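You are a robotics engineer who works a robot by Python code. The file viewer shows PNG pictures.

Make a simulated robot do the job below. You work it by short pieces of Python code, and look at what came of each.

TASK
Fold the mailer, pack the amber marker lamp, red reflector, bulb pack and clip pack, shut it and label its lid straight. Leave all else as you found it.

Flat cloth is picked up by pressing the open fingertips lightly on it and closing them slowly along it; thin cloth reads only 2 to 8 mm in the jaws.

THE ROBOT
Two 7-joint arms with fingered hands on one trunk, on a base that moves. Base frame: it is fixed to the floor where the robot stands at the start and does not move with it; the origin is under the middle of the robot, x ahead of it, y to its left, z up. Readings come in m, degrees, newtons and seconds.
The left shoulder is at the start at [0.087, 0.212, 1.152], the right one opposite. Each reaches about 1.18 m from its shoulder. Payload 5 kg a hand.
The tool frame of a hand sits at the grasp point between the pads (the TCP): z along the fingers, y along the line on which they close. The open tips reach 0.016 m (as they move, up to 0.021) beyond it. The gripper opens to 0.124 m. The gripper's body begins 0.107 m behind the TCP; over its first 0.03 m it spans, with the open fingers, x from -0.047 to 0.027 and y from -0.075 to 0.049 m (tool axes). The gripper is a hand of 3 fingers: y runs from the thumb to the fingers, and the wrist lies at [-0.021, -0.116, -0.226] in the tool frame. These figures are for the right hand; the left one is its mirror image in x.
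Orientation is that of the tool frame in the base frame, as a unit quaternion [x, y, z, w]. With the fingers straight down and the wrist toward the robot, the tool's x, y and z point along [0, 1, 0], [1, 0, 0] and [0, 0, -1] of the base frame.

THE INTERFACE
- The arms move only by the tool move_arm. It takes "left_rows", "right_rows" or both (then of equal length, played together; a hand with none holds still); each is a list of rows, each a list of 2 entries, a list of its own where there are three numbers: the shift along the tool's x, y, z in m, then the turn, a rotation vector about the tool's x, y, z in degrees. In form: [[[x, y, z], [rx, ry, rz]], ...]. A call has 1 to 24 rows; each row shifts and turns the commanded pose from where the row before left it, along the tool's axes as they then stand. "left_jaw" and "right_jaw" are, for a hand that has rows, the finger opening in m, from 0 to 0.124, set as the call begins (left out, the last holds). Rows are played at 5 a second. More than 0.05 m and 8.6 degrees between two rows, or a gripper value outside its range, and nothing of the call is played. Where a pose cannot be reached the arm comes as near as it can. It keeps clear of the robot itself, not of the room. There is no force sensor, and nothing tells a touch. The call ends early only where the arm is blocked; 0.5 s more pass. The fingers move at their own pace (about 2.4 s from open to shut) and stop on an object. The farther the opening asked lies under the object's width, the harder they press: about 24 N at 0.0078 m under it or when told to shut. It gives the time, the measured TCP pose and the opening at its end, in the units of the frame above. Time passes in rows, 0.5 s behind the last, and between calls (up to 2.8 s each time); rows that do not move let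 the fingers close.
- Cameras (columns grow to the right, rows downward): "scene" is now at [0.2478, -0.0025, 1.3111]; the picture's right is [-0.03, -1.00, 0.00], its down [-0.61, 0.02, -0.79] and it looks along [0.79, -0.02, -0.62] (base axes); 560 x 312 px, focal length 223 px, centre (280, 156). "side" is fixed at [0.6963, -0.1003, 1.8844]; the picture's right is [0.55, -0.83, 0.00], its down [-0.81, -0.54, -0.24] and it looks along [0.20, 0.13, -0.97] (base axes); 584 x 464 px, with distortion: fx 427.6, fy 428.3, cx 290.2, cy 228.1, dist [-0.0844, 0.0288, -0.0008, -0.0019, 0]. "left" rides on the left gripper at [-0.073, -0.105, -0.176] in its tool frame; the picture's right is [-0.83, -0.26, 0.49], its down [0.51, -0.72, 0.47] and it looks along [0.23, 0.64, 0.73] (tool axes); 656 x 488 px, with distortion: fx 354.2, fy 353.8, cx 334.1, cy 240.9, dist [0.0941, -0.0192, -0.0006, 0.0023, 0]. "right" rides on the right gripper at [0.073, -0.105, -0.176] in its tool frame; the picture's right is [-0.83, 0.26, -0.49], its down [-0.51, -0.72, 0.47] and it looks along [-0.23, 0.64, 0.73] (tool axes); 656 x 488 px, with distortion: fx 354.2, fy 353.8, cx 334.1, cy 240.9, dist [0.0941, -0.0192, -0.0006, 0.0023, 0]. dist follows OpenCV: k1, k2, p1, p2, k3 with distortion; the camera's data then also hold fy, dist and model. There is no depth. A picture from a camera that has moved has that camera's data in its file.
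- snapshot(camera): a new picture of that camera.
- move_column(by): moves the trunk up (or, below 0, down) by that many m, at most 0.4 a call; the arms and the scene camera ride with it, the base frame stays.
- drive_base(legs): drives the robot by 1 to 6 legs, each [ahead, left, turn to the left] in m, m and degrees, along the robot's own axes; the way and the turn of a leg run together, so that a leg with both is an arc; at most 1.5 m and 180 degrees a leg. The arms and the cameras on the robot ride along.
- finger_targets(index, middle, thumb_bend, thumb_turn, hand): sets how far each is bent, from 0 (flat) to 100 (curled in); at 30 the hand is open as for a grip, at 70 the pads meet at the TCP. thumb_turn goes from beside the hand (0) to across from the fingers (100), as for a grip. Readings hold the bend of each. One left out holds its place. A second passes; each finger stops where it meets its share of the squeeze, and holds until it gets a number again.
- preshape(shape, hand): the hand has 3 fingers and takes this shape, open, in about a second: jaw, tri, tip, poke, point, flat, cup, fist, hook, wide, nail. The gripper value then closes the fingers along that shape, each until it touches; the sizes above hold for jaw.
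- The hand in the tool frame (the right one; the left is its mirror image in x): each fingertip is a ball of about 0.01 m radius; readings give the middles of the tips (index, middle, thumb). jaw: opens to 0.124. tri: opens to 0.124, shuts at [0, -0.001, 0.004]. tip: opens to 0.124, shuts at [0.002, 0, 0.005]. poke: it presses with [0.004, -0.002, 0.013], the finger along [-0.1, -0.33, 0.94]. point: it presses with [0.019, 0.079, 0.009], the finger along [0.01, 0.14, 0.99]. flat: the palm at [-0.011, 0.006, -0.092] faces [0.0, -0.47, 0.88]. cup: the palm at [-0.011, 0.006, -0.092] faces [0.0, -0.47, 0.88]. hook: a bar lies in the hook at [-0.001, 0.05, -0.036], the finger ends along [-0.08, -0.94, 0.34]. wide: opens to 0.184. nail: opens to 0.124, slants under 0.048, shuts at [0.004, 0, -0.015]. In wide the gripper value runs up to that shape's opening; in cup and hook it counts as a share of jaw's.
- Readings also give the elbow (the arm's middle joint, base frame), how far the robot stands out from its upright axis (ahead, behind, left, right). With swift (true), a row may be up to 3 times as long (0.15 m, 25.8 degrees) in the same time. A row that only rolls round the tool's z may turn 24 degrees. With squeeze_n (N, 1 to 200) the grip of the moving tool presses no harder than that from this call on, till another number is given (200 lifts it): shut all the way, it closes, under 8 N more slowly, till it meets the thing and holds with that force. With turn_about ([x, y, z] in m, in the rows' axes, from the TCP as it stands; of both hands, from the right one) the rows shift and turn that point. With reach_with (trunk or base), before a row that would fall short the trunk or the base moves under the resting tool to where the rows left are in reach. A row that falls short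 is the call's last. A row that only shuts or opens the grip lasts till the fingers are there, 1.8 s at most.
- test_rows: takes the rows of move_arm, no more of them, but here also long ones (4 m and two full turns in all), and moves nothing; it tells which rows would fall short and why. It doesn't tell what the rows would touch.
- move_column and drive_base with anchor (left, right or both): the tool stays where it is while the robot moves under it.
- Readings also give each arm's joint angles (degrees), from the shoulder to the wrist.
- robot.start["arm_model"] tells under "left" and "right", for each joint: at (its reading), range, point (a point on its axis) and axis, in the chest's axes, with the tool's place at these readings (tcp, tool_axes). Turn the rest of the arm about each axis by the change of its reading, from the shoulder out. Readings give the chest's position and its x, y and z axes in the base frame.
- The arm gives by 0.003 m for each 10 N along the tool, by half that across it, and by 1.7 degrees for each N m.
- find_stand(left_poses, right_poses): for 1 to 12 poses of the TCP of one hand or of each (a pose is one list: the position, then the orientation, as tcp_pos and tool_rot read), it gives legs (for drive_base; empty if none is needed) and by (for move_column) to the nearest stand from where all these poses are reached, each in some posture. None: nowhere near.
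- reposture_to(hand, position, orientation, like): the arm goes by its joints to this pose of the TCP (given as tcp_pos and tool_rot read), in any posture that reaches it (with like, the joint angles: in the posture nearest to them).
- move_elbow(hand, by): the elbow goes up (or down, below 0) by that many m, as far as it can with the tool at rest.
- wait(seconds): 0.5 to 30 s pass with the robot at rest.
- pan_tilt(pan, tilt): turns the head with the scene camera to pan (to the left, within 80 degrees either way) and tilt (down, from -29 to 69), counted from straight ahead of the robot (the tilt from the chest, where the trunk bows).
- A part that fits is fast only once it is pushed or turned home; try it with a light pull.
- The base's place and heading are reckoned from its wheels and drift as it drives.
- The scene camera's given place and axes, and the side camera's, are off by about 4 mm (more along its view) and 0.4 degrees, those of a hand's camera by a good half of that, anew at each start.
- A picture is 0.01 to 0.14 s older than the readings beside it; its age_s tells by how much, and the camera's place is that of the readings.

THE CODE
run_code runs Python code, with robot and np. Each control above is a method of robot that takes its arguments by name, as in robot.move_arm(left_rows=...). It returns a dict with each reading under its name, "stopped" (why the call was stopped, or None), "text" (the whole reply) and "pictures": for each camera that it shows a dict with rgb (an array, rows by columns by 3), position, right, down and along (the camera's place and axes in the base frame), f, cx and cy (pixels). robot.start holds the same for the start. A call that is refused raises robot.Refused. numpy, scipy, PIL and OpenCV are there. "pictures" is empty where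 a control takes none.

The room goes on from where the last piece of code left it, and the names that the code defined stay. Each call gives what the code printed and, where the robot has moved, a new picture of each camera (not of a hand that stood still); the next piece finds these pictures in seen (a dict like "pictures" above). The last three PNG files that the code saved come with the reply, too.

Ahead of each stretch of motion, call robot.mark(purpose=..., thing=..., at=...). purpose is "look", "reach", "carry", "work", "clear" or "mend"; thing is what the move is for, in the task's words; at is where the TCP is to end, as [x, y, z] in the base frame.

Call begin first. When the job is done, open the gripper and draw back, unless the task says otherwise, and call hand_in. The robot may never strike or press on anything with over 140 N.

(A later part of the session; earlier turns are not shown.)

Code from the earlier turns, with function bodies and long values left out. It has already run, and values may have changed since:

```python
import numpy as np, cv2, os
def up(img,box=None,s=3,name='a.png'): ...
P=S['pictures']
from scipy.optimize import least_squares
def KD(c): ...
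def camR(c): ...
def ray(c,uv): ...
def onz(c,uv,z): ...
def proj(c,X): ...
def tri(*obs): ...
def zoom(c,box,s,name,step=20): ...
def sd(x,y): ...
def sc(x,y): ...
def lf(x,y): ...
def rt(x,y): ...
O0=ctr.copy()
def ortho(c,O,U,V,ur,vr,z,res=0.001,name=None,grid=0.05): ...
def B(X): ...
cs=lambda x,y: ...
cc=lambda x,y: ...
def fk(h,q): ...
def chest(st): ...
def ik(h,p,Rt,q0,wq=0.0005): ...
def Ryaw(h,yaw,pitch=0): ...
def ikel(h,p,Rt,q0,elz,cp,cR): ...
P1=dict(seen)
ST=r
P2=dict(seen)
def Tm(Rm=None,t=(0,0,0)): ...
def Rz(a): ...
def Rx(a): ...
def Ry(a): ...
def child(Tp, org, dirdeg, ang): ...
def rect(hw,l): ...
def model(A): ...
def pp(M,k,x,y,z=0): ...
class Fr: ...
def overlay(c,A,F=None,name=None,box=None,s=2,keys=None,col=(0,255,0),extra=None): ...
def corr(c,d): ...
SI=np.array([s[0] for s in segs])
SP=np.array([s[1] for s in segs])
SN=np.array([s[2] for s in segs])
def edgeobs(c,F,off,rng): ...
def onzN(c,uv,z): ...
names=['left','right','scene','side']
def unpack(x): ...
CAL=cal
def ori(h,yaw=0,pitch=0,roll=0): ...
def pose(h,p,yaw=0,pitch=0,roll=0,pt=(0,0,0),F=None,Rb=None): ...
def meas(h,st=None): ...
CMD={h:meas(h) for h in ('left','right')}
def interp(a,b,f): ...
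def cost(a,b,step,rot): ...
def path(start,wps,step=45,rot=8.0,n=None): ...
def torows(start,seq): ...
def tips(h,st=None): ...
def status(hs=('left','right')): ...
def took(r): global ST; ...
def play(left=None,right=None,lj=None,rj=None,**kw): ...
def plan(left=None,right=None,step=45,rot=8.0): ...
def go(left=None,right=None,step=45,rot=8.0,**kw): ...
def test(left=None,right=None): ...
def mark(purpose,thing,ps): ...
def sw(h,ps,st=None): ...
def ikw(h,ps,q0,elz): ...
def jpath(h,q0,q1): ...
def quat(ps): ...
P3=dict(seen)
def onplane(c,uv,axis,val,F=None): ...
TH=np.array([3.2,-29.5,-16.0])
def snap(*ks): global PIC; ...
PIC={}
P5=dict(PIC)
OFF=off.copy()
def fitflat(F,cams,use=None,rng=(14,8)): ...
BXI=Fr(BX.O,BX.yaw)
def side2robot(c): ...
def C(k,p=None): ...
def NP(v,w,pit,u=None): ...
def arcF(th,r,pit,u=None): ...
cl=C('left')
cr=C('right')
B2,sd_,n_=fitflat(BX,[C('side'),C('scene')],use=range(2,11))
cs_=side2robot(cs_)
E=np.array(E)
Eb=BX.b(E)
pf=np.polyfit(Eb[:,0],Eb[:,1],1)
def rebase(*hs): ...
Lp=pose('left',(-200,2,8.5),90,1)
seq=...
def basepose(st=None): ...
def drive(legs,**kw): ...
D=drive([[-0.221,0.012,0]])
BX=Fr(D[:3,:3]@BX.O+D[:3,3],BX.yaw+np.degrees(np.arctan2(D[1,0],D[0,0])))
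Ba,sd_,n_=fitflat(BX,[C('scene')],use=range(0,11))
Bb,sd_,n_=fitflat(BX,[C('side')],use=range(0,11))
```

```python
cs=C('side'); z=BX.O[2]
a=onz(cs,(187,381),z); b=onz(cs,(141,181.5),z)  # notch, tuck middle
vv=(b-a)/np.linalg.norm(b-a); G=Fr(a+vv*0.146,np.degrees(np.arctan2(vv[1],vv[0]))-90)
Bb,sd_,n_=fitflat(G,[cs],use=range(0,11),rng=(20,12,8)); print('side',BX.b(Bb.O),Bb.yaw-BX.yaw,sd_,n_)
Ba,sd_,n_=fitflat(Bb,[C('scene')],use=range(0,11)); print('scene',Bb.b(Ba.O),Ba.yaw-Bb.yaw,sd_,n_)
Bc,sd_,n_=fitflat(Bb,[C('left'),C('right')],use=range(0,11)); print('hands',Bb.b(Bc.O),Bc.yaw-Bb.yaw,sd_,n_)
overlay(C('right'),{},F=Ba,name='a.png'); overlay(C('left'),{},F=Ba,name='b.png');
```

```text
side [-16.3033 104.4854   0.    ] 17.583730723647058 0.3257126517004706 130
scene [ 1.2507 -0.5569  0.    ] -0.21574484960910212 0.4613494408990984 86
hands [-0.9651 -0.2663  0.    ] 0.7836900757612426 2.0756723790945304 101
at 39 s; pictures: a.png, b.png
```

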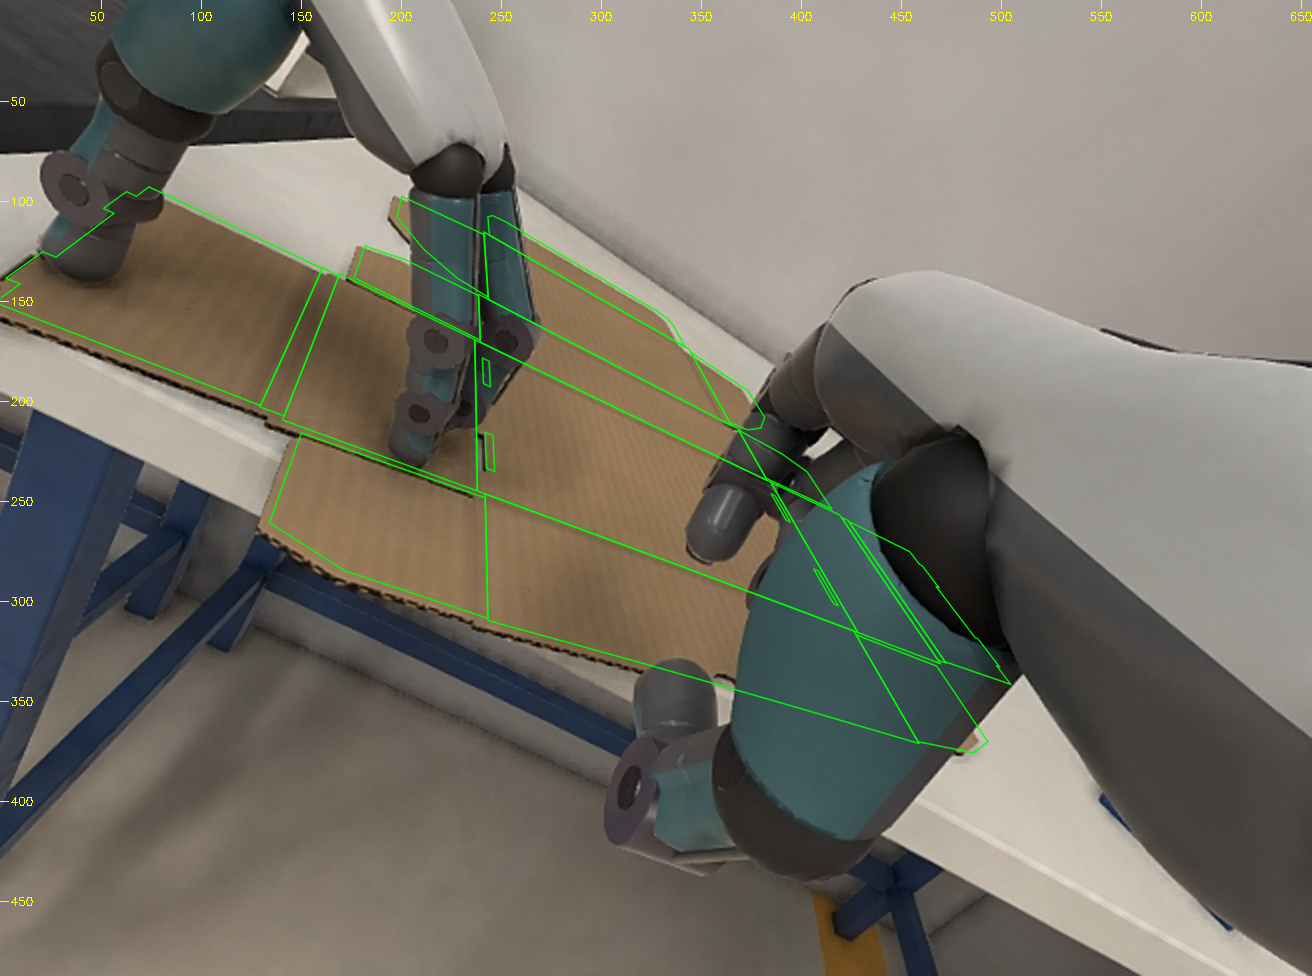

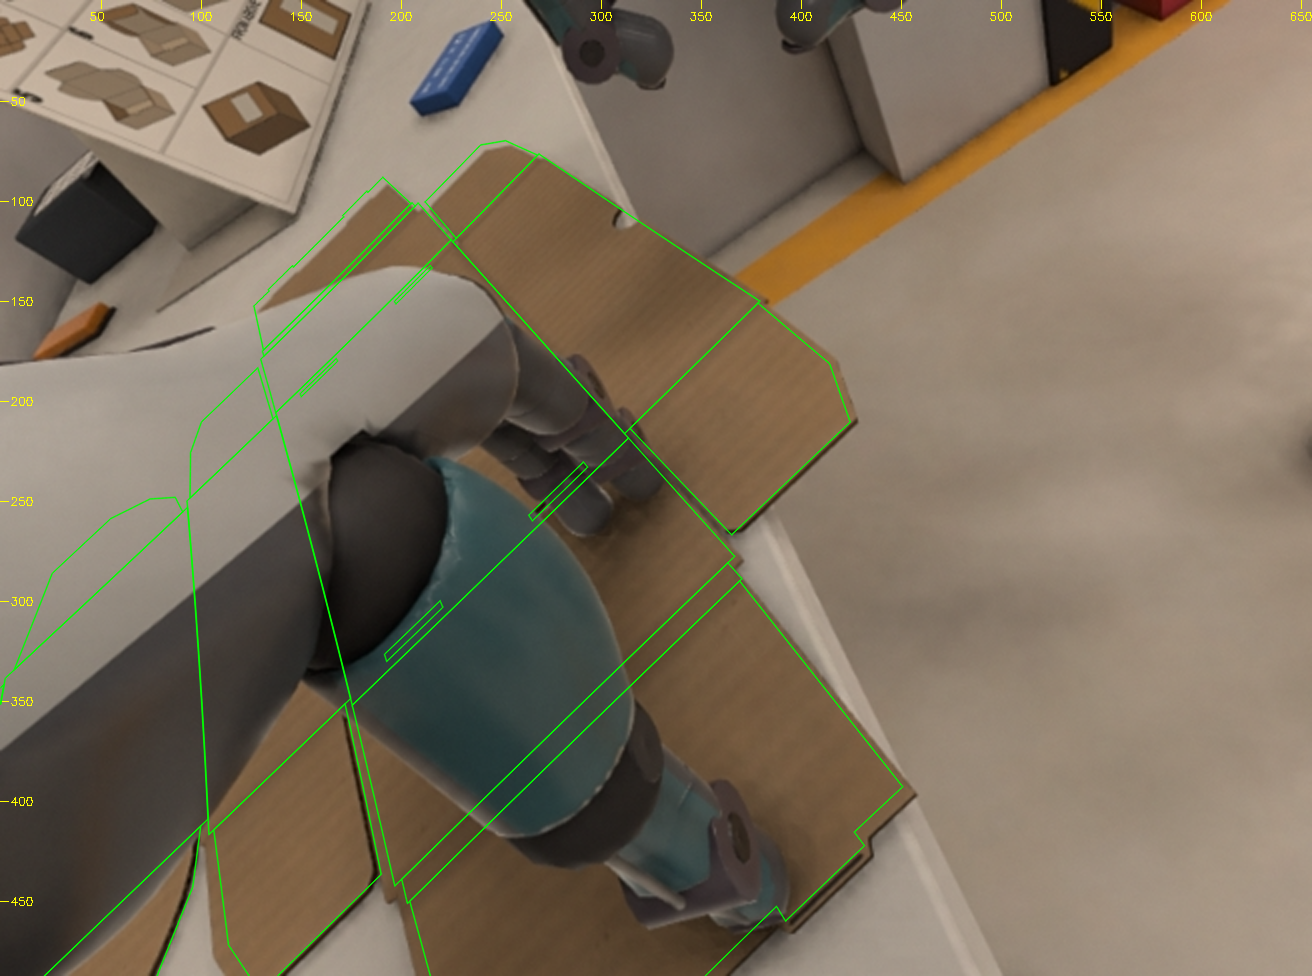

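```python
P6=dict(PIC); ST6=dict(ST)
views=[(P,k,0) for k in ('left','right','scene','side')]+[(P1,k,0) for k in ('left','right','scene')]+[(P2,k,1) for k in ('left','right','scene')]+[(P3,k,1) for k in ('left','right')]+[(P6,k,2) for k in ('left','right','scene')]
t3R=BXI.w([[55.4,-112.9,66.5],[55.8,-168.5,53.7]]); t3L=BXI.w([[-34.8,19.2,33.0],[-36.7,42.2,33.8],[-96.0,27.0,35.7]])
t5=BXI.w([57.1,-153.1,7.5]); t6L=BX.w(tips('left')); t6R=BX.w(tips('right'))
PO=[(P3,'left',t3R[0],(436.5,41)),(P3,'right',t3R[0],(356,266)),(P3,'right',t3R[1],(337,350.3)),(P3,'right',t3L[0],(265,147.5)),(P3,'right',t3L[2],(204.5,104)),(P3,'left',t3L[0],(331.5,273)),(P3,'left',t3L[1],(302,293)),(P5,'left',t5,(504,53)),(P6,'left',t6R[0],(320,25)),(P6,'right',t6L[0],(205.5,221))]
ZTOP=0.8227
def unpack(x):
    F=[Fr([O0[0]+x[0]/1000,O0[1]+x[1]/1000,ZTOP],-58.86+x[3]),Fr([O0[0]+x[4]/1000,O0[1]+x[5]/1000,ZTOP],-58.86+x[6]),Fr([Bb.O[0]+x[-3]/1000,Bb.O[1]+x[-2]/1000,ZTOP],Bb.yaw+x[-1])]
    return F,{n:x[7+6*i:13+6*i] for i,n in enumerate(names)},x[31:-3]
x=np.r_[-4.0,1.7,0,0.23,-5.9,4.1,0.82,np.concatenate([CAL[n] for n in names]),OFF,0,0,0]
for it,rng in enumerate((10,7)):
    Fs,cal,off=unpack(x)
    obs=[edgeobs(corr(p[k],cal[k]),Fs[f],off,rng) for p,k,f in views]
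    def res(x,det=False):
        Fs,cal,off=unpack(x); rr=[]
        for (p,k,f),o in zip(views,obs):
            j=o[:,0].astype(int); b=Fs[f].b(onzN(corr(p[k],cal[k]),o[:,1:],Fs[f].O[2]))[:,:2]
            rr.append((((b-SP[j])*SN[j]).sum(1)-off[SI[j]])/(3.0 if k in('left','right') else 5))
        po=[(proj(corr(p[k],cal[k]),X)[0]-uv)/2 for p,k,X,uv in PO]
        if det: return rr,po
        pr=[cal[k]/np.array([2.3]*3+[.25]*3 if k in('left','right') else [4,4,6,.4,.4,.4]) for k in names]
        return np.concatenate(rr+po+pr+[off/3])
    x=least_squares(res,x,loss='soft_l1').x
Fs,cal,off=unpack(x); print(x[:7],x[-3:],cal,off)
rr,po=res(x,True)
for v,r_ in zip(views,rr): print(v[1:],len(r_),round(np.std(r_)*3,2),end='; ')
print(np.round(po,1)*2)
```

```text
[ -0.9545   2.8335 208.5603   0.2819  -3.8403   5.8049   0.8342] [ 2.9557  1.2627 -0.1207] {'left': array([ 0.4594, -2.7903,  1.3611, -0.3769,  0.2426, -0.0914]), 'right': array([-1.1091,  0.2089, -0.4721,  0.1357, -0.2869,  0.1202]), 'scene': array([ 1.4697,  0.2202, -4.956 , -0.665 ,  0.0666, -0.1921]), 'side': array([ 0.433 , -0.0604, -1.9571, -0.0114, -0.0034, -0.1322])} [3.3675 3.1124 1.4775 1.7577 3.4828 1.2574 1.6579 2.1763 3.8906 0.6679 4.5625]
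('left', 0) 56 0.83; ('right', 0) 18 1.46; ('scene', 0) 112 0.25; ('side', 0) 146 0.17; ('left', 0) 58 0.72; ('right', 0) 33 0.73; ('scene', 0) 104 0.16; ('left', 1) 43 0.31; ('right', 1) 74 0.47; ('scene', 1) 107 0.22; ('left', 1) 44 0.22; ('right', 1) 65 0.39; ('left', 2) 62 0.6; ('right', 2) 53 1.01; ('scene', 2) 70 0.26; [[ 1.6  3.2]
 [-0.2  1.4]
 [-3.2  2.2]
 [-0.2  1.4]
 [ 1.6 -1.6]
 [-2.4  1.4]
 [-1.4  0. ]
 [ 0.4 -3.8]
 [ 4.8  1.6]
 [ 0.4 -0.8]]
at 39 s; pictures: none, as the robot has not moved
```

```python
CAL=cal; OFF=off.copy(); FS0=Fs[0]; BXI=Fs[1]; BX=Fs[2]
def model(A):
    g=lambda k:A.get(k,0.); M={}; I=Tm(None,(0,0,-1))
    M['base']=(I,[(-121,-77),(121,-77),(121,77),(-121,77)])
    Tf=child(I,(0,-77),180,g('F')); M['F']=(Tf,rect(117.5,76))
    Tb=child(I,(0,77),0,g('B')); M['B']=(Tb,rect(117.5,76.5))
    Tl=child(Tb,(0,76.5),0,g('L')); M['L']=(Tl,rect(110.3,148.8))
    Tt=child(Tl,(0,148.8),0,g('T')); M['T']=(Tt,[(-105,0),(105,0),(105,52),(100,65),(87,70.5),(-87,70.5),(-100,65),(-105,52)])
    ear=[(3,0),(3.5,72),(59,72),(71.5,47),(74.5,0)]; dust=[(3,0),(9,22),(30,47),(66,66.7),(119,66.7),(143,0)]
    for s,n in ((1,'R'),(-1,'L')):
        M['eB'+n]=(child(Tb,(s*117.5,0),-90*s,g('eB'+n)),[(-s*a,b) for a,b in ear])
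        M['eF'+n]=(child(Tf,(-s*117.5,0),90*s,g('eF'+n)),[(s*a,b) for a,b in ear])
        M['d'+n]=(child(Tl,(s*110.3,0),-90*s,g('d'+n)),[(-s*a,b) for a,b in dust])
        To=child(I,(s*121,0),-90*s,g('o'+n)); M['o'+n]=(To,rect(77,76.5))
        Ts=child(To,(0,76.5),0,g('s'+n)); M['s'+n]=(Ts,rect(74,8))
        Ti=child(Ts,(0,8),0,g('i'+n)); M['i'+n]=(Ti,[(-73.5,0),(73.5,0),(70.5,73.7),(53.5,73.7),(53.5,77.2),(27.5,77.2),(27.5,73.7),(-27.5,73.7),(-27.5,77.2),(-53.5,77.2),(-53.5,73.7),(-70.5,73.7)])
        for j,vv in enumerate((-1,1)): M['slot%s%d'%(n,j)]=(I,[(s*112,vv*25),(s*116.5,vv*25),(s*116.5,vv*57),(s*112,vv*57)])
    return M
cs_=side2robot(corr(P1['side'],CAL['side'])); E=[]
for x_ in (60,66,72,78,440,448,456,462):
    col=P1['side']['rgb'][370:390,x_,2].astype(float); hi=col[:4].mean(); lo=col[-4:].mean(); k=np.argmax(col<(hi+lo)/2); y=370+k-1+(col[k-1]-(hi+lo)/2)/(col[k-1]-col[k])
    E.append(onz(cs_,(x_,y),ZTOP-0.004))
EDGE=np.array(E); ed=EDGE[4:].mean(0)-EDGE[:4].mean(0)
TB=Fr([*EDGE[:4].mean(0)[:2],ZTOP],np.degrees(np.arctan2(ed[1],ed[0]))); TB=Fr(TB.w([TB.b(BXI.O)[0],0,0]),TB.yaw)  # table frame: v=0 on the front edge
print('blank in table frame',TB.b(BX.O),BX.yaw-TB.yaw,'front edge',TB.b(BX.w([[-114,-153,0],[-104,-153,0],[-94,-153,0]])))
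status()
rebase('right')
def TP(u,v,w,pit,yaw=0,h='right',pt=None): return pose(h,(u,v,w),yaw,pit,pt=TH if pt is None else pt)
Lp=pose('left',(-208,35,10.5),90,1)
l0=(CMD['left'][0]+[0,0,0.016],CMD['left'][1])
L=path(CMD['left'],[l0],8)+path(l0,[pose('left',(-208,35,28),90,1)],25,6)+path(pose('left',(-208,35,28),90,1),[Lp],6)
Rr=path(CMD['right'],[TP(-102,-182,10,35),TP(-104,-170,-13,35)],14,4)+[TP(-104,-160,-15,35),TP(-104,-150,-15,35),TP(-104,-143,-14,35)]
mark('reach','mailer front wall',Rr[-1])
test(L+[L[-1]]*(len(Rr)-len(L)),Rr) if len(Rr)>=len(L) else print(len(L),len(Rr))
play(left=L,right=Rr); status()
```

```text
blank in table frame [-32.9647 145.5705   0.    ] 16.873757199775802 front edge [[-97.6462 -33.9324   0.    ]
 [-88.0768 -31.0297   0.    ]
 [-78.5073 -28.1271   0.    ]]
left tcp [-208.3  -45.1   14.7] err [-0.8  0.3  3.7] [0.4 0.2 0.2] w 0.1079 jaw [35.0, 36.0, 35.0, 98.0] elb [-613. -313.  186.] q [ 40.  39. -28.  96.  78. -81. -61.]
   tips [[-149.7, -72.2, 11.2], [-144.2, -49.2, 11.5], [-269.2, -28.7, 10.1]]
right tcp [ -80.8 -192.5   56.1] err [-1.8  3.8  0.9] [ 0.2 -0.3  0.3] w 0.0359 nail [70.0, 93.0, 50.0, 100.0] elb [ 303. -514.  241.] q [ 64.  32. -96. 127. -16. -94.  92.]
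   tips [[-78.9, -173.4, 80.6], [-76.8, -222.8, 106.1], [-93.8, -223.8, 59.0]]
every row is in reach
left fingertips at the last pose, as now bent (base frame): [[0.465, 0.275, 0.834], [0.478, 0.293, 0.835], [0.369, 0.359, 0.833]]
right fingertips at the last pose, as now bent (base frame): [[0.419, 0.152, 0.839], [0.4, 0.101, 0.856], [0.389, 0.113, 0.809]]
left tcp [-210.9   35.8   13.9] err [-2.9  0.8  3.4] [-0.1  0.   0.2] w 0.1072 jaw [34.0, 35.0, 36.0, 98.0] elb [-593. -298.  188.] q [ 44.  36. -26.  88.  73. -75. -51.]
   tips [[-146.5, 27.2, 10.3], [-146.0, 51.9, 10.5], [-276.6, 35.4, 9.2]]
right tcp [ -99.5 -109.8  -10.1] err [ 1.3 -0.2  0.1] [-0.1  0.2  0. ] w 0.0362 nail [70.0, 93.0, 50.0, 100.0] elb [ 306. -508.  246.] q [  66.   32. -102.  111.  -31.  -66.   99.]
   tips [[-103.3, -95.3, 17.2], [-86.2, -145.4, 34.5], [-102.8, -142.6, -13.7]]
at 42 s; pictures: scene, right, left, side
```

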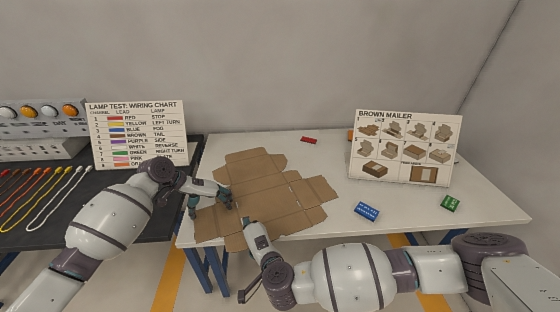

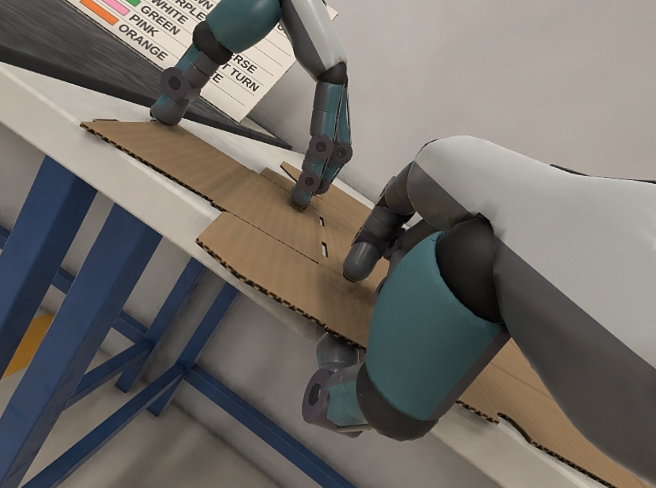

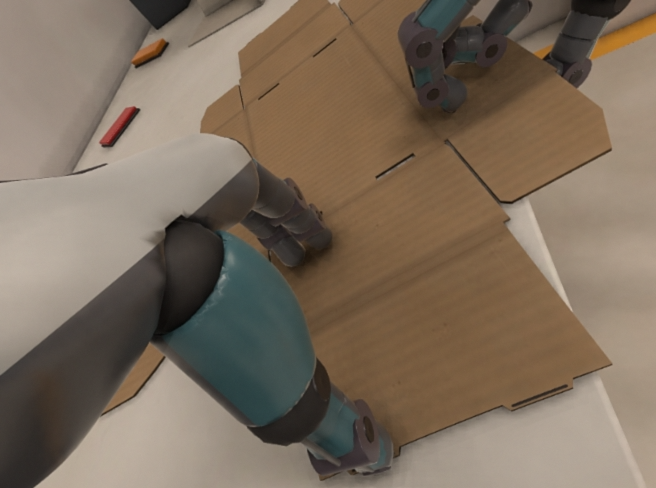

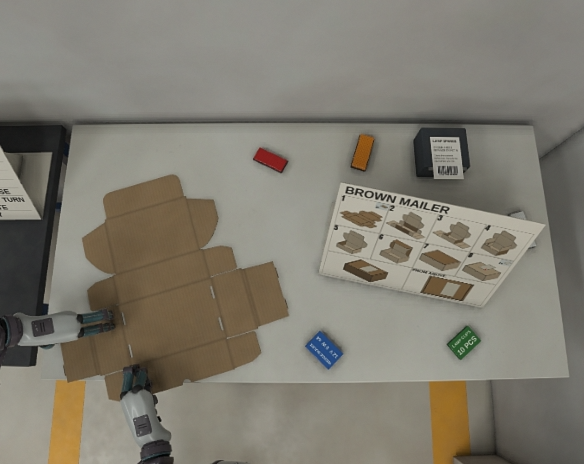

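```python
def ballF(th,r,u,pit,off=11):
    t=np.radians(th); return TP(u,-77-r*np.cos(t)-off*np.sin(t),-1+r*np.sin(t)-off*np.cos(t),pit)
ths=[5,12,20,30,40,50,60,70,80,90,100,110,118,120]
seq=[ballF(t,np.interp(t,[0,30,120],[65,60,58]),np.interp(t,[0,15,80],[-104,-104,-55]),np.interp(t,[0,20,100],[35,35,15])) for t in ths]
mark('work','mailer front wall',seq[-1])
play(right=seq); snap('left','right'); Pa=dict(PIC); status(['right'])
play(right=[ballF(t,58,-55,15) for t in (108,95,82,70)]); snap()
overlay(C('left',Pa),{'F':120},name='a.png',keys=['F','eFL','eFR','base']); overlay(C('left'),{'F':90},name='b.png',keys=['F','eFL','eFR','base']); overlay(C('right'),{'F':90},name='c.png',keys=['F','eFL','eFR','base']);
```

```text
right tcp [-50.  -27.1  43.1] err [ 1.8 -2.2 -3.8] [-0.2 -0.   0. ] w 0.0363 nail [70.0, 93.0, 50.0, 100.0] elb [ 322. -440.  351.] q [ 82.  31. -99. 106.  12. -58.  82.]
   tips [[-53.9, -4.1, 63.7], [-37.0, -45.2, 97.3], [-51.9, -60.3, 51.6]]
at 47 s; pictures: scene, right, side, a.png, b.png, c.png
```

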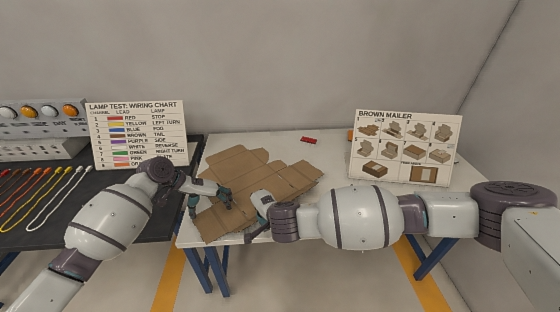

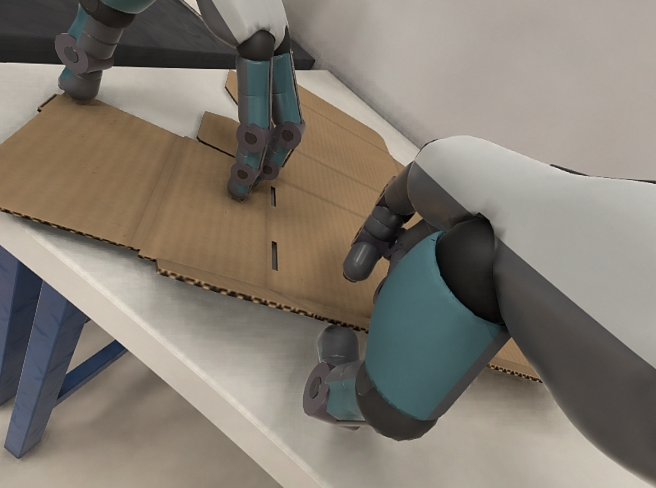

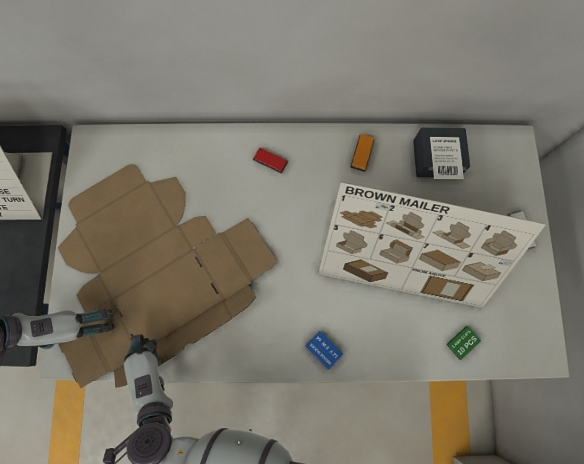

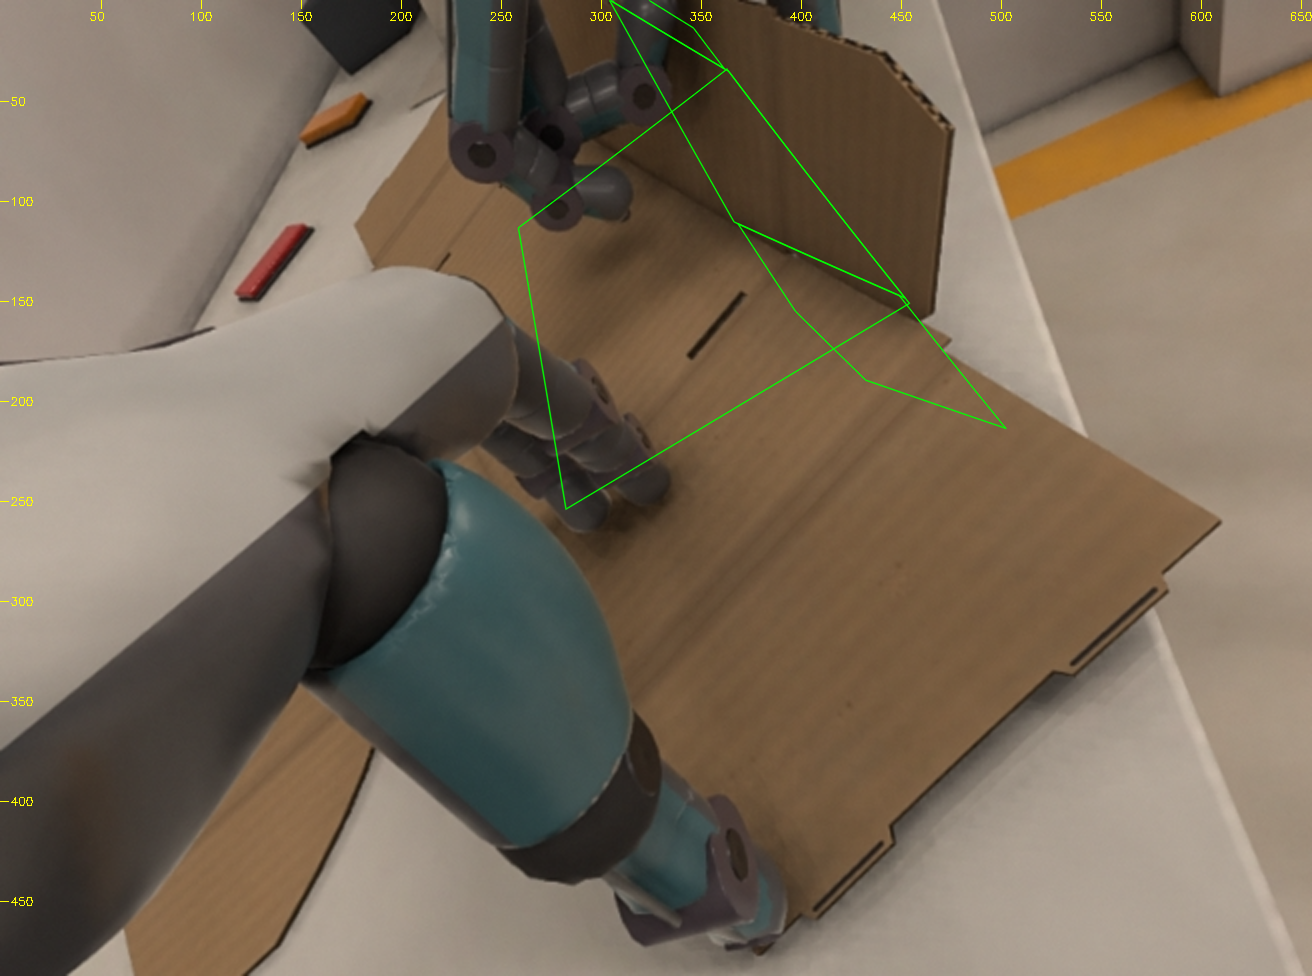

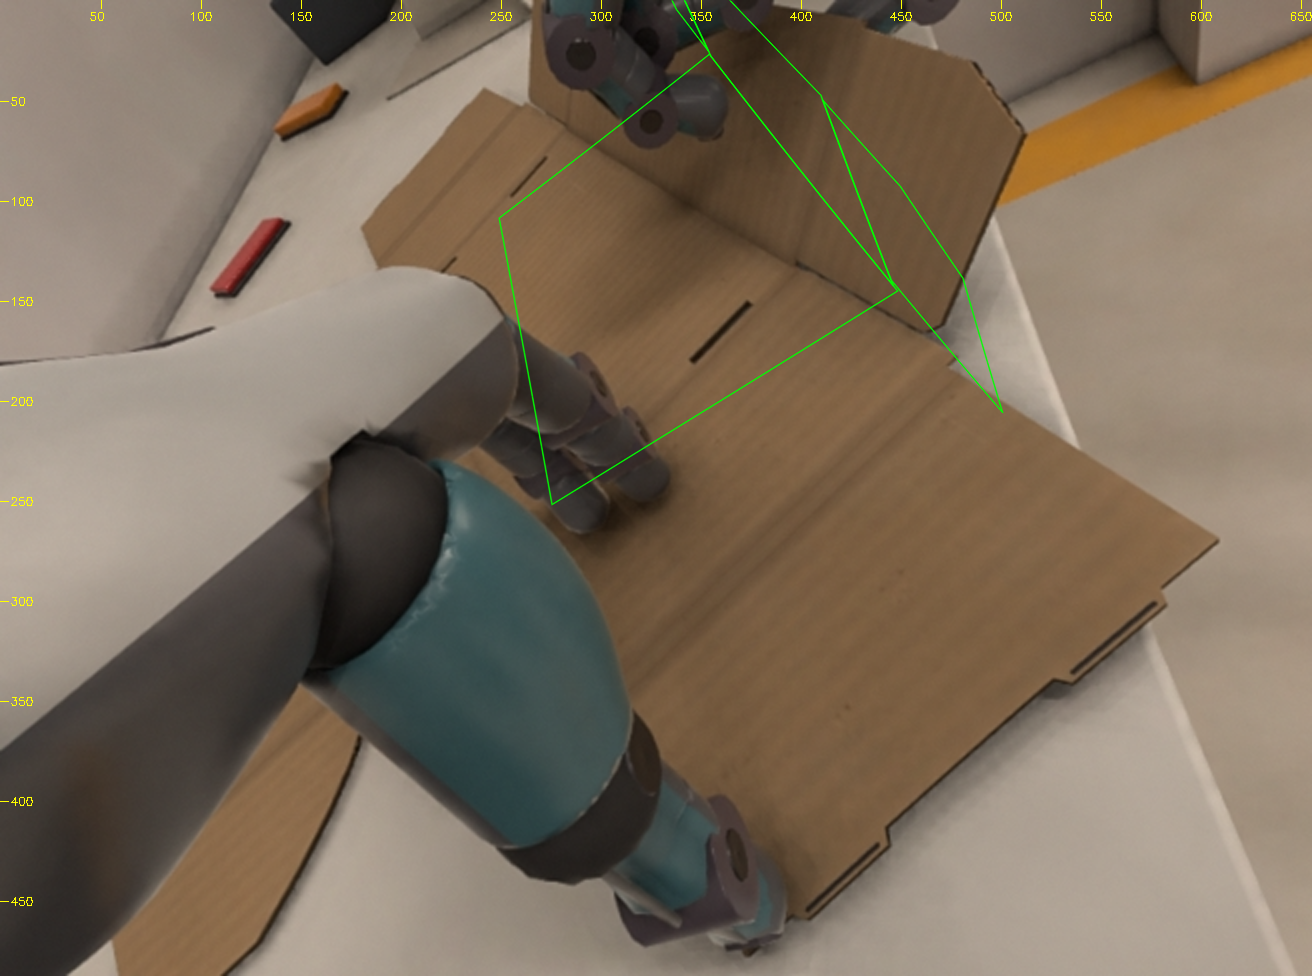

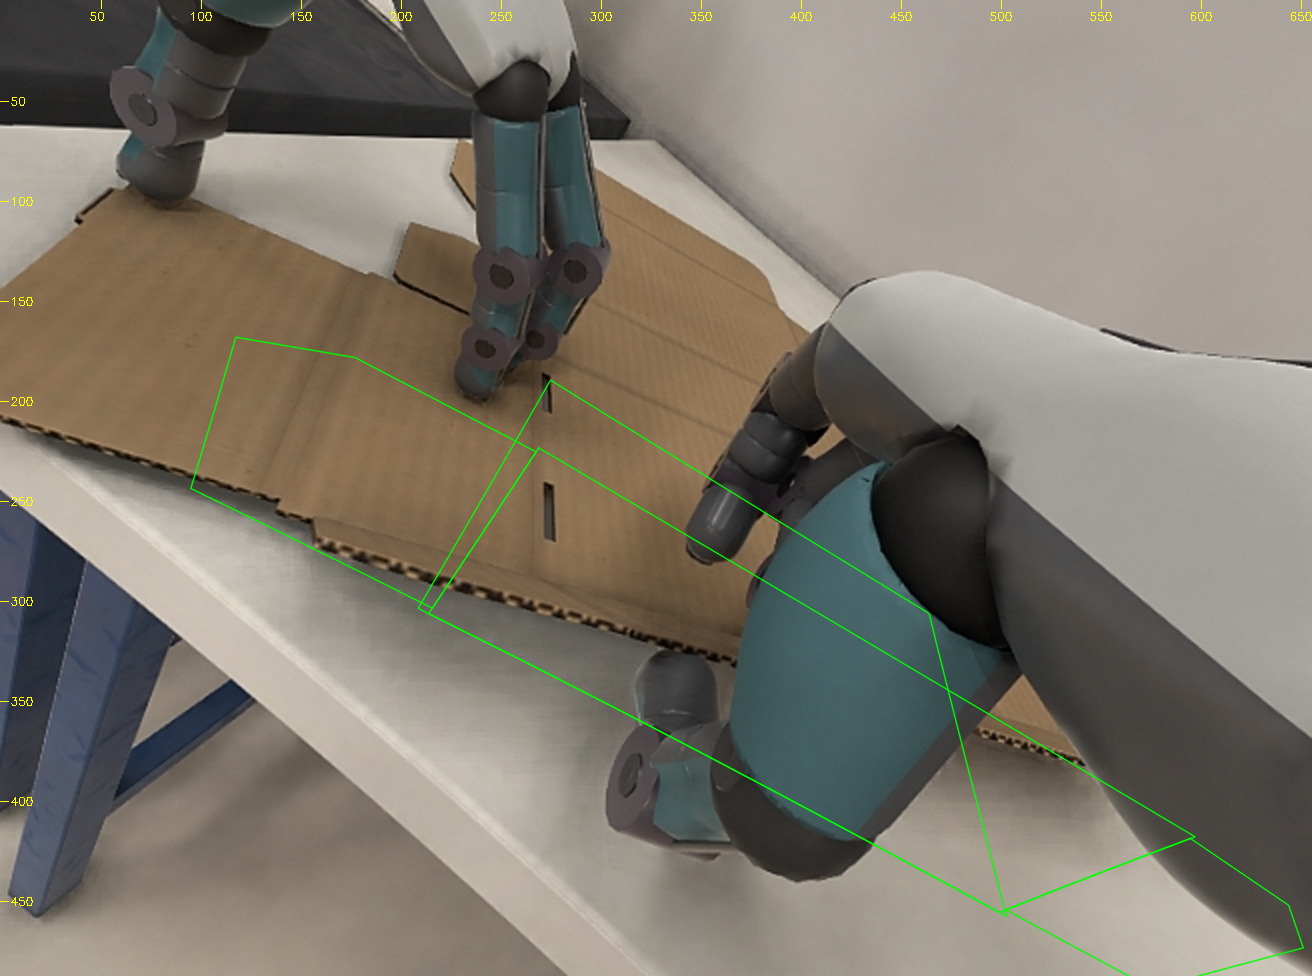

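```python
P7=dict(PIC); status()
zoom(PIC['side'],(40,150,300,400),4,'a.png'); zoom(PIC['scene'],(180,130,340,260),7,'b.png');
```

```text
left tcp [-209.5   38.1   17. ] err [-1.5  3.1  6.5] [ 0.1 -0.6  0.6] w 0.1085 jaw [35.0, 34.0, 36.0, 98.0] elb [-593. -295.  183.] q [ 44.  36. -26.  88.  73. -75. -51.]
   tips [[-145.8, 28.7, 12.9], [-144.6, 54.7, 14.3], [-275.0, 37.3, 11.6]]
right tcp [-51.1 -75.6  41.7] err [ 0.7 -1.  -0.2] [ 0.1 -0.  -0.1] w 0.0341 nail [70.0, 93.0, 50.0, 100.0] elb [ 338. -462.  341.] q [  81.   34. -100.  113.    8.  -62.   84.]
   tips [[-55.0, -52.7, 62.5], [-38.1, -94.1, 95.8], [-54.3, -104.7, 51.2]]
at 47 s; pictures: a.png, b.png
```

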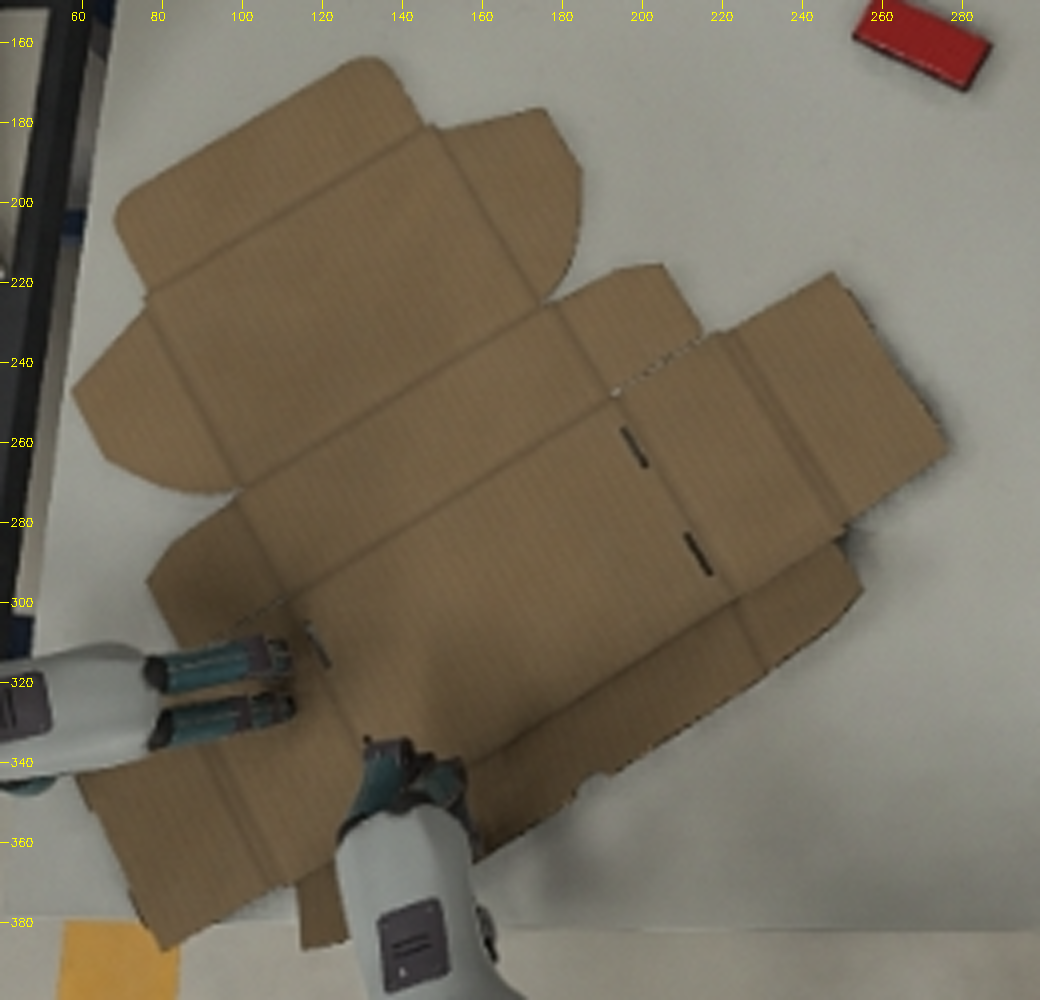

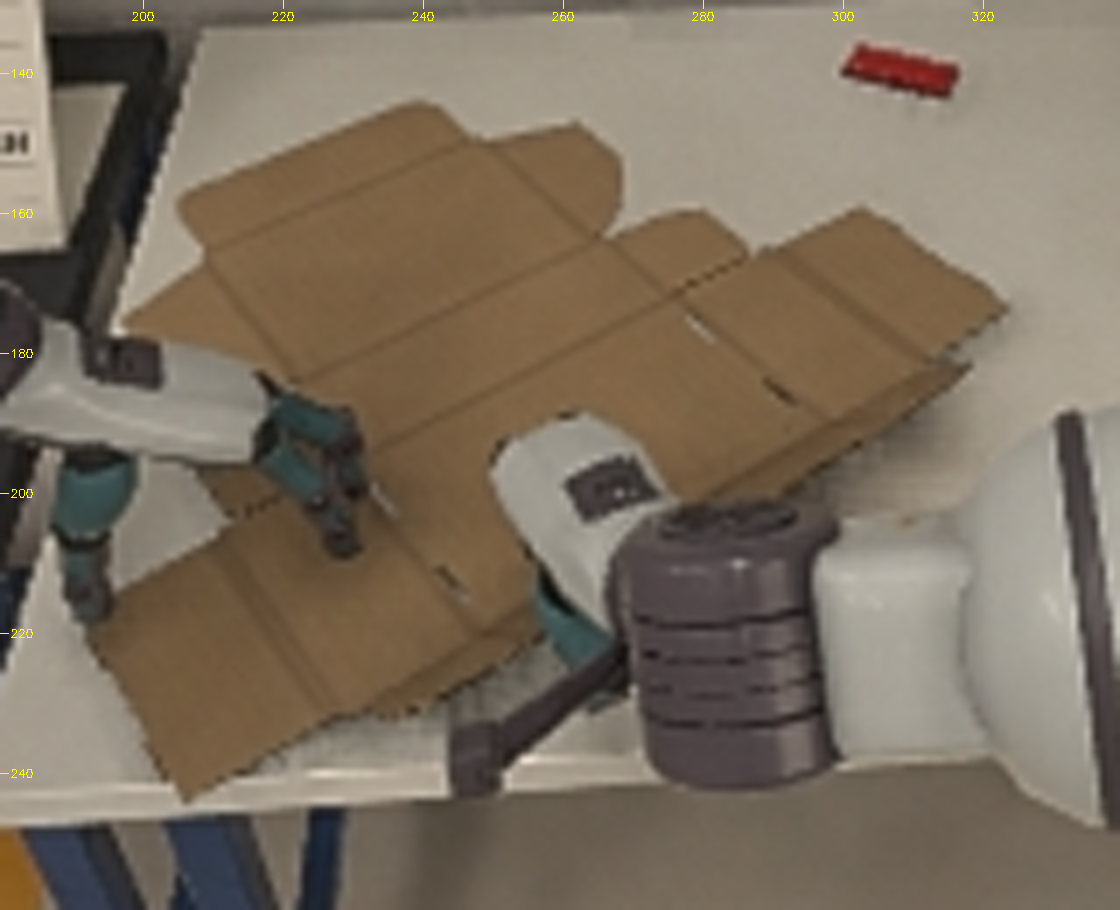

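```python
_model=model
def model(A):
    M=_model(A); t=A.get('tilt',0.); rl=A.get('roll',0.); z=A.get('z',0.)
    if t or rl or z:
        T=Tm(None,(0,77,z))@Tm(Rx(-t)@Ry(rl))@Tm(None,(0,-77,0)); M={k:(T@v[0],v[1]) for k,v in M.items()}
    return M
def Z(box,s): return lambda x,y:(box[0]+x/s-.5,box[1]+y/s-.5)
def fit(obs,F,A,free,pose_free=True,tie=None,prior=None,verbose=True):
    def mk(x):
        A2=dict(A); A2.update({k:A.get(k,0)+v for k,v in zip(free,x[3:])})
        if tie: tie(A2)
        return (Fr(F.O+F.R@np.r_[x[:2]/1000,0],F.yaw+x[2]) if pose_free else F),A2
    def res(x):
        F2,A2=mk(x); M=model(A2)
        r=[(proj(c,F2.w(pp(M,k,*xy)))[0]-uv)*(1.0 if c['f']!=354.2 else 0.5) for c,uv,k,xy in obs]
        return np.concatenate(r+[x*0.01])
    s=least_squares(res,np.zeros(3+len(free)),loss='soft_l1'); F2,A2=mk(s.x)
    if verbose: print('dpose',s.x[:3].round(1),{k:round(float(A2[k]),1) for k in free},'res',np.linalg.norm(res(s.x)[:2*len(obs)].reshape(-1,2),axis=1).round(1))
    return F2,A2
cs,cc,cl,cr=C('side'),C('scene'),C('left'),C('right')
a=Z((40,150),4); b=Z((180,130),7); h2=Z((0,0),2)
obs=[(cs,a(146,297),'L',(-110.3,148.8)),(cs,a(434,125),'L',(110.3,148.8)),(cs,a(72,388),'dL',(119,66.7)),(cs,a(543,108),'dR',(-119,66.7)),
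(cs,a(833,272),'iR',(-70.5,73.7)),(cs,a(949,452),'iR',(70.5,73.7)),(cs,a(164,950),'iL',(-70.5,73.7)),(cs,a(863,590),'eFR',(59,72)),(cs,a(302,948),'eFL',(-59,72)),(cs,a(635,448),'base',(114,41)),(cs,a(698,554),'base',(114,-41)),
(cc,b(862,208),'iR',(-70.5,73.7)),(cc,b(1010,308),'iR',(70.5,73.7)),(cc,b(187,803),'iL',(-70.5,73.7)),(cc,b(970,366),'eFR',(59,72)),(cc,b(577,122),'dR',(-119,66.7)),
(cl,h2(1219,540),'iL',(-70.5,73.7)),(cl,h2(1025,133),'eFL',(-59,72)),(cl,h2(975,62),'eFL',(-71.5,47)),(cl,h2(721,331),'base',(-114,-41)),(cl,h2(485,89),'iR',(70.5,73.7)),(cl,h2(361,228),'iR',(-70.5,73.7)),
(cr,h2(549,512),'base',(-114,-41)),(cr,h2(314,540),'eFL',(-59,72))]
F7,A7=fit(obs,Fr(BX.O,BX.yaw+14),{'F':50},['F','tilt','B','oR','oL','z'])
print(TB.b(F7.O),F7.yaw-TB.yaw)
cla=C('left',Pa)
obs2=[(cla,h2(1221,521),'iL',(-70.5,73.7)),(cla,h2(952,128),'eFL',(-59,72)),(cla,h2(885,53),'eFL',(-71.5,47)),(cla,h2(717,325),'base',(-114,-41)),(cla,h2(355,226),'iR',(-70.5,73.7)),(cla,h2(950,339),'oL',(-77,76.5)),(cla,h2(935,313),'eFL',(-3.5,72)),(cla,h2(750,953),'iL',(70.5,73.7))]
fit(obs2,F7,{'F':80},['F','tilt']);
overlay(cl,A7,F=F7,name='a.png');
```

```text
dpose [13.6 51.3  2. ] {'F': 41.9, 'tilt': 2.8, 'B': 2.2, 'oR': -0.6, 'oL': -0.5, 'z': 1.8} res [0.6 0.8 0.3 0.6 0.3 0.5 0.2 0.4 0.2 0.7 0.3 0.6 0.8 0.7 0.3 0.8 0.4 0.5 0.5 0.8 0.3 0.4 0.3 0.3]
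[-47.6384 196.5759   0.    ] 32.906233189171424
dpose [0.3 0.5 0.3] {'F': 59.8, 'tilt': 8.2} res [0.9 1.5 0.8 2.1 7.1 1.2 2.5 2.5]
at 47 s; pictures: a.png
```

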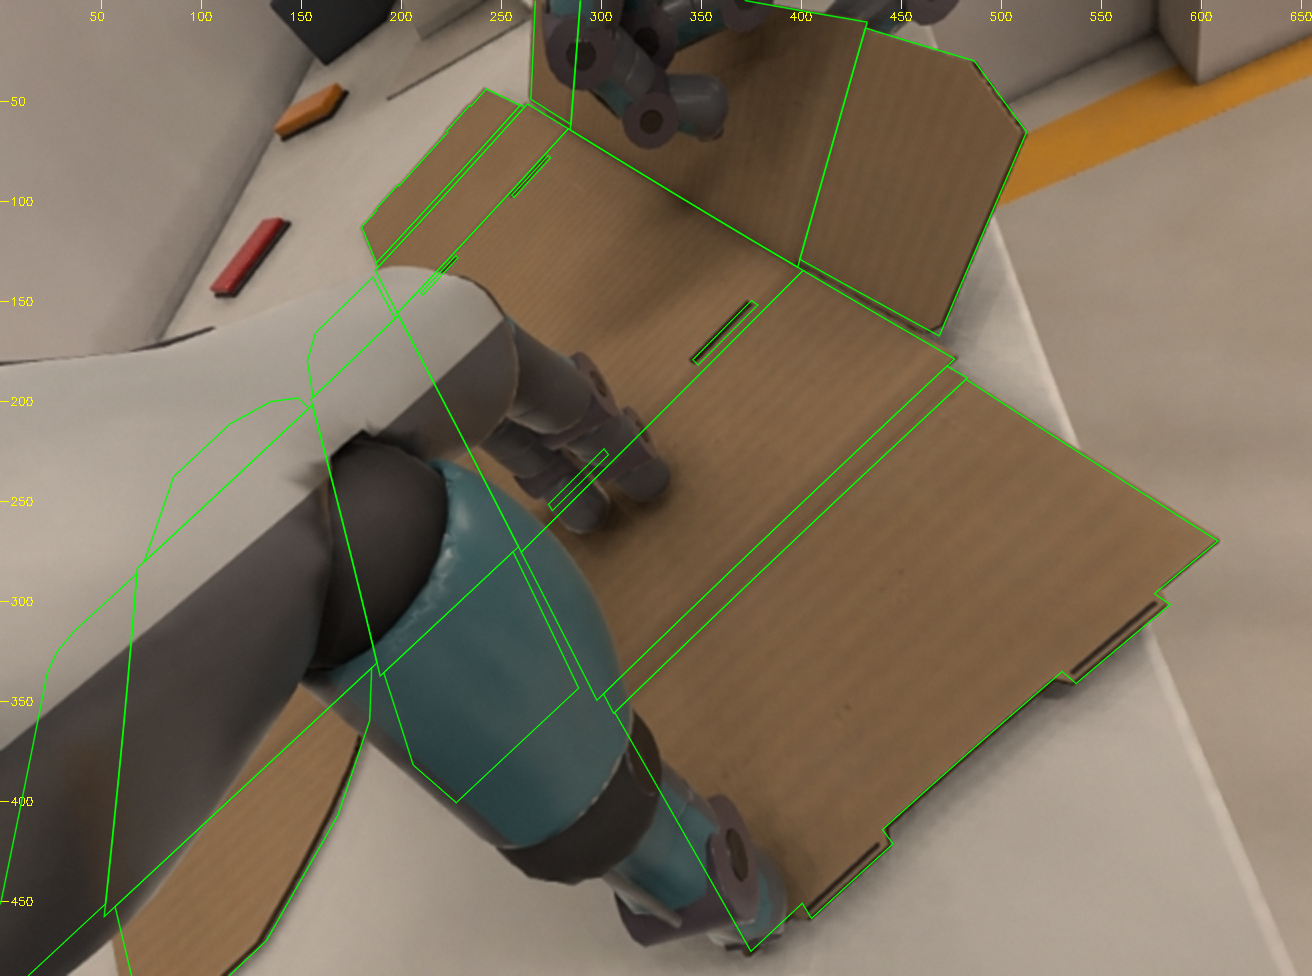

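```python
BXold=BX; BX=F7; M=model(A7)
def inpanel(M,k,p): return (np.linalg.inv(M[k][0])@np.r_[p,1])[:3]
print('R tips in F',[inpanel(M,'F',t).round(1) for t in tips('right')],tips('right').round(1))
print('L tips',tips('left').round(1),[inpanel(M,'base',t).round(1) for t in tips('left')])
print(ST['right_fingertips'])
tb=BX.b(BXold.w([-51.9,-60.3,51.6])); print(tb,inpanel(model({'F':60,'tilt':8.2}),'F',tb))
zoom(PIC['right'],(260,270,420,440),6,'a.png'); zoom(Pa['right'],(0,0,656,488),2,'b.png');
```

```text
R tips in F [array([82.8, 44.8, 31.9]), array([78. , 99.8, 24.3]), array([ 96.5,  72.5, -11.4])] [[ -82.8  -86.3   62.5]
 [ -78.  -130.7   95.8]
 [ -96.5 -136.4   51.2]]
L tips [[-147.6   17.1   12.9]
 [-139.3   41.7   14.3]
 [-269.4   61.1   11.6]] [array([-147.6,   16.6,    9.2]), array([-139.3,   41.2,   11.8]), array([-269.4,   60.6,   10. ])]
[[0.0039, 0.0275, -0.0141], [-0.0131, -0.0037, -0.057], [0.0031, -0.0256, -0.0168]]
[-81.9251 -94.4146  51.6   ] [81.9251 35.4338 -6.1256]
at 47 s; pictures: a.png, b.png
```

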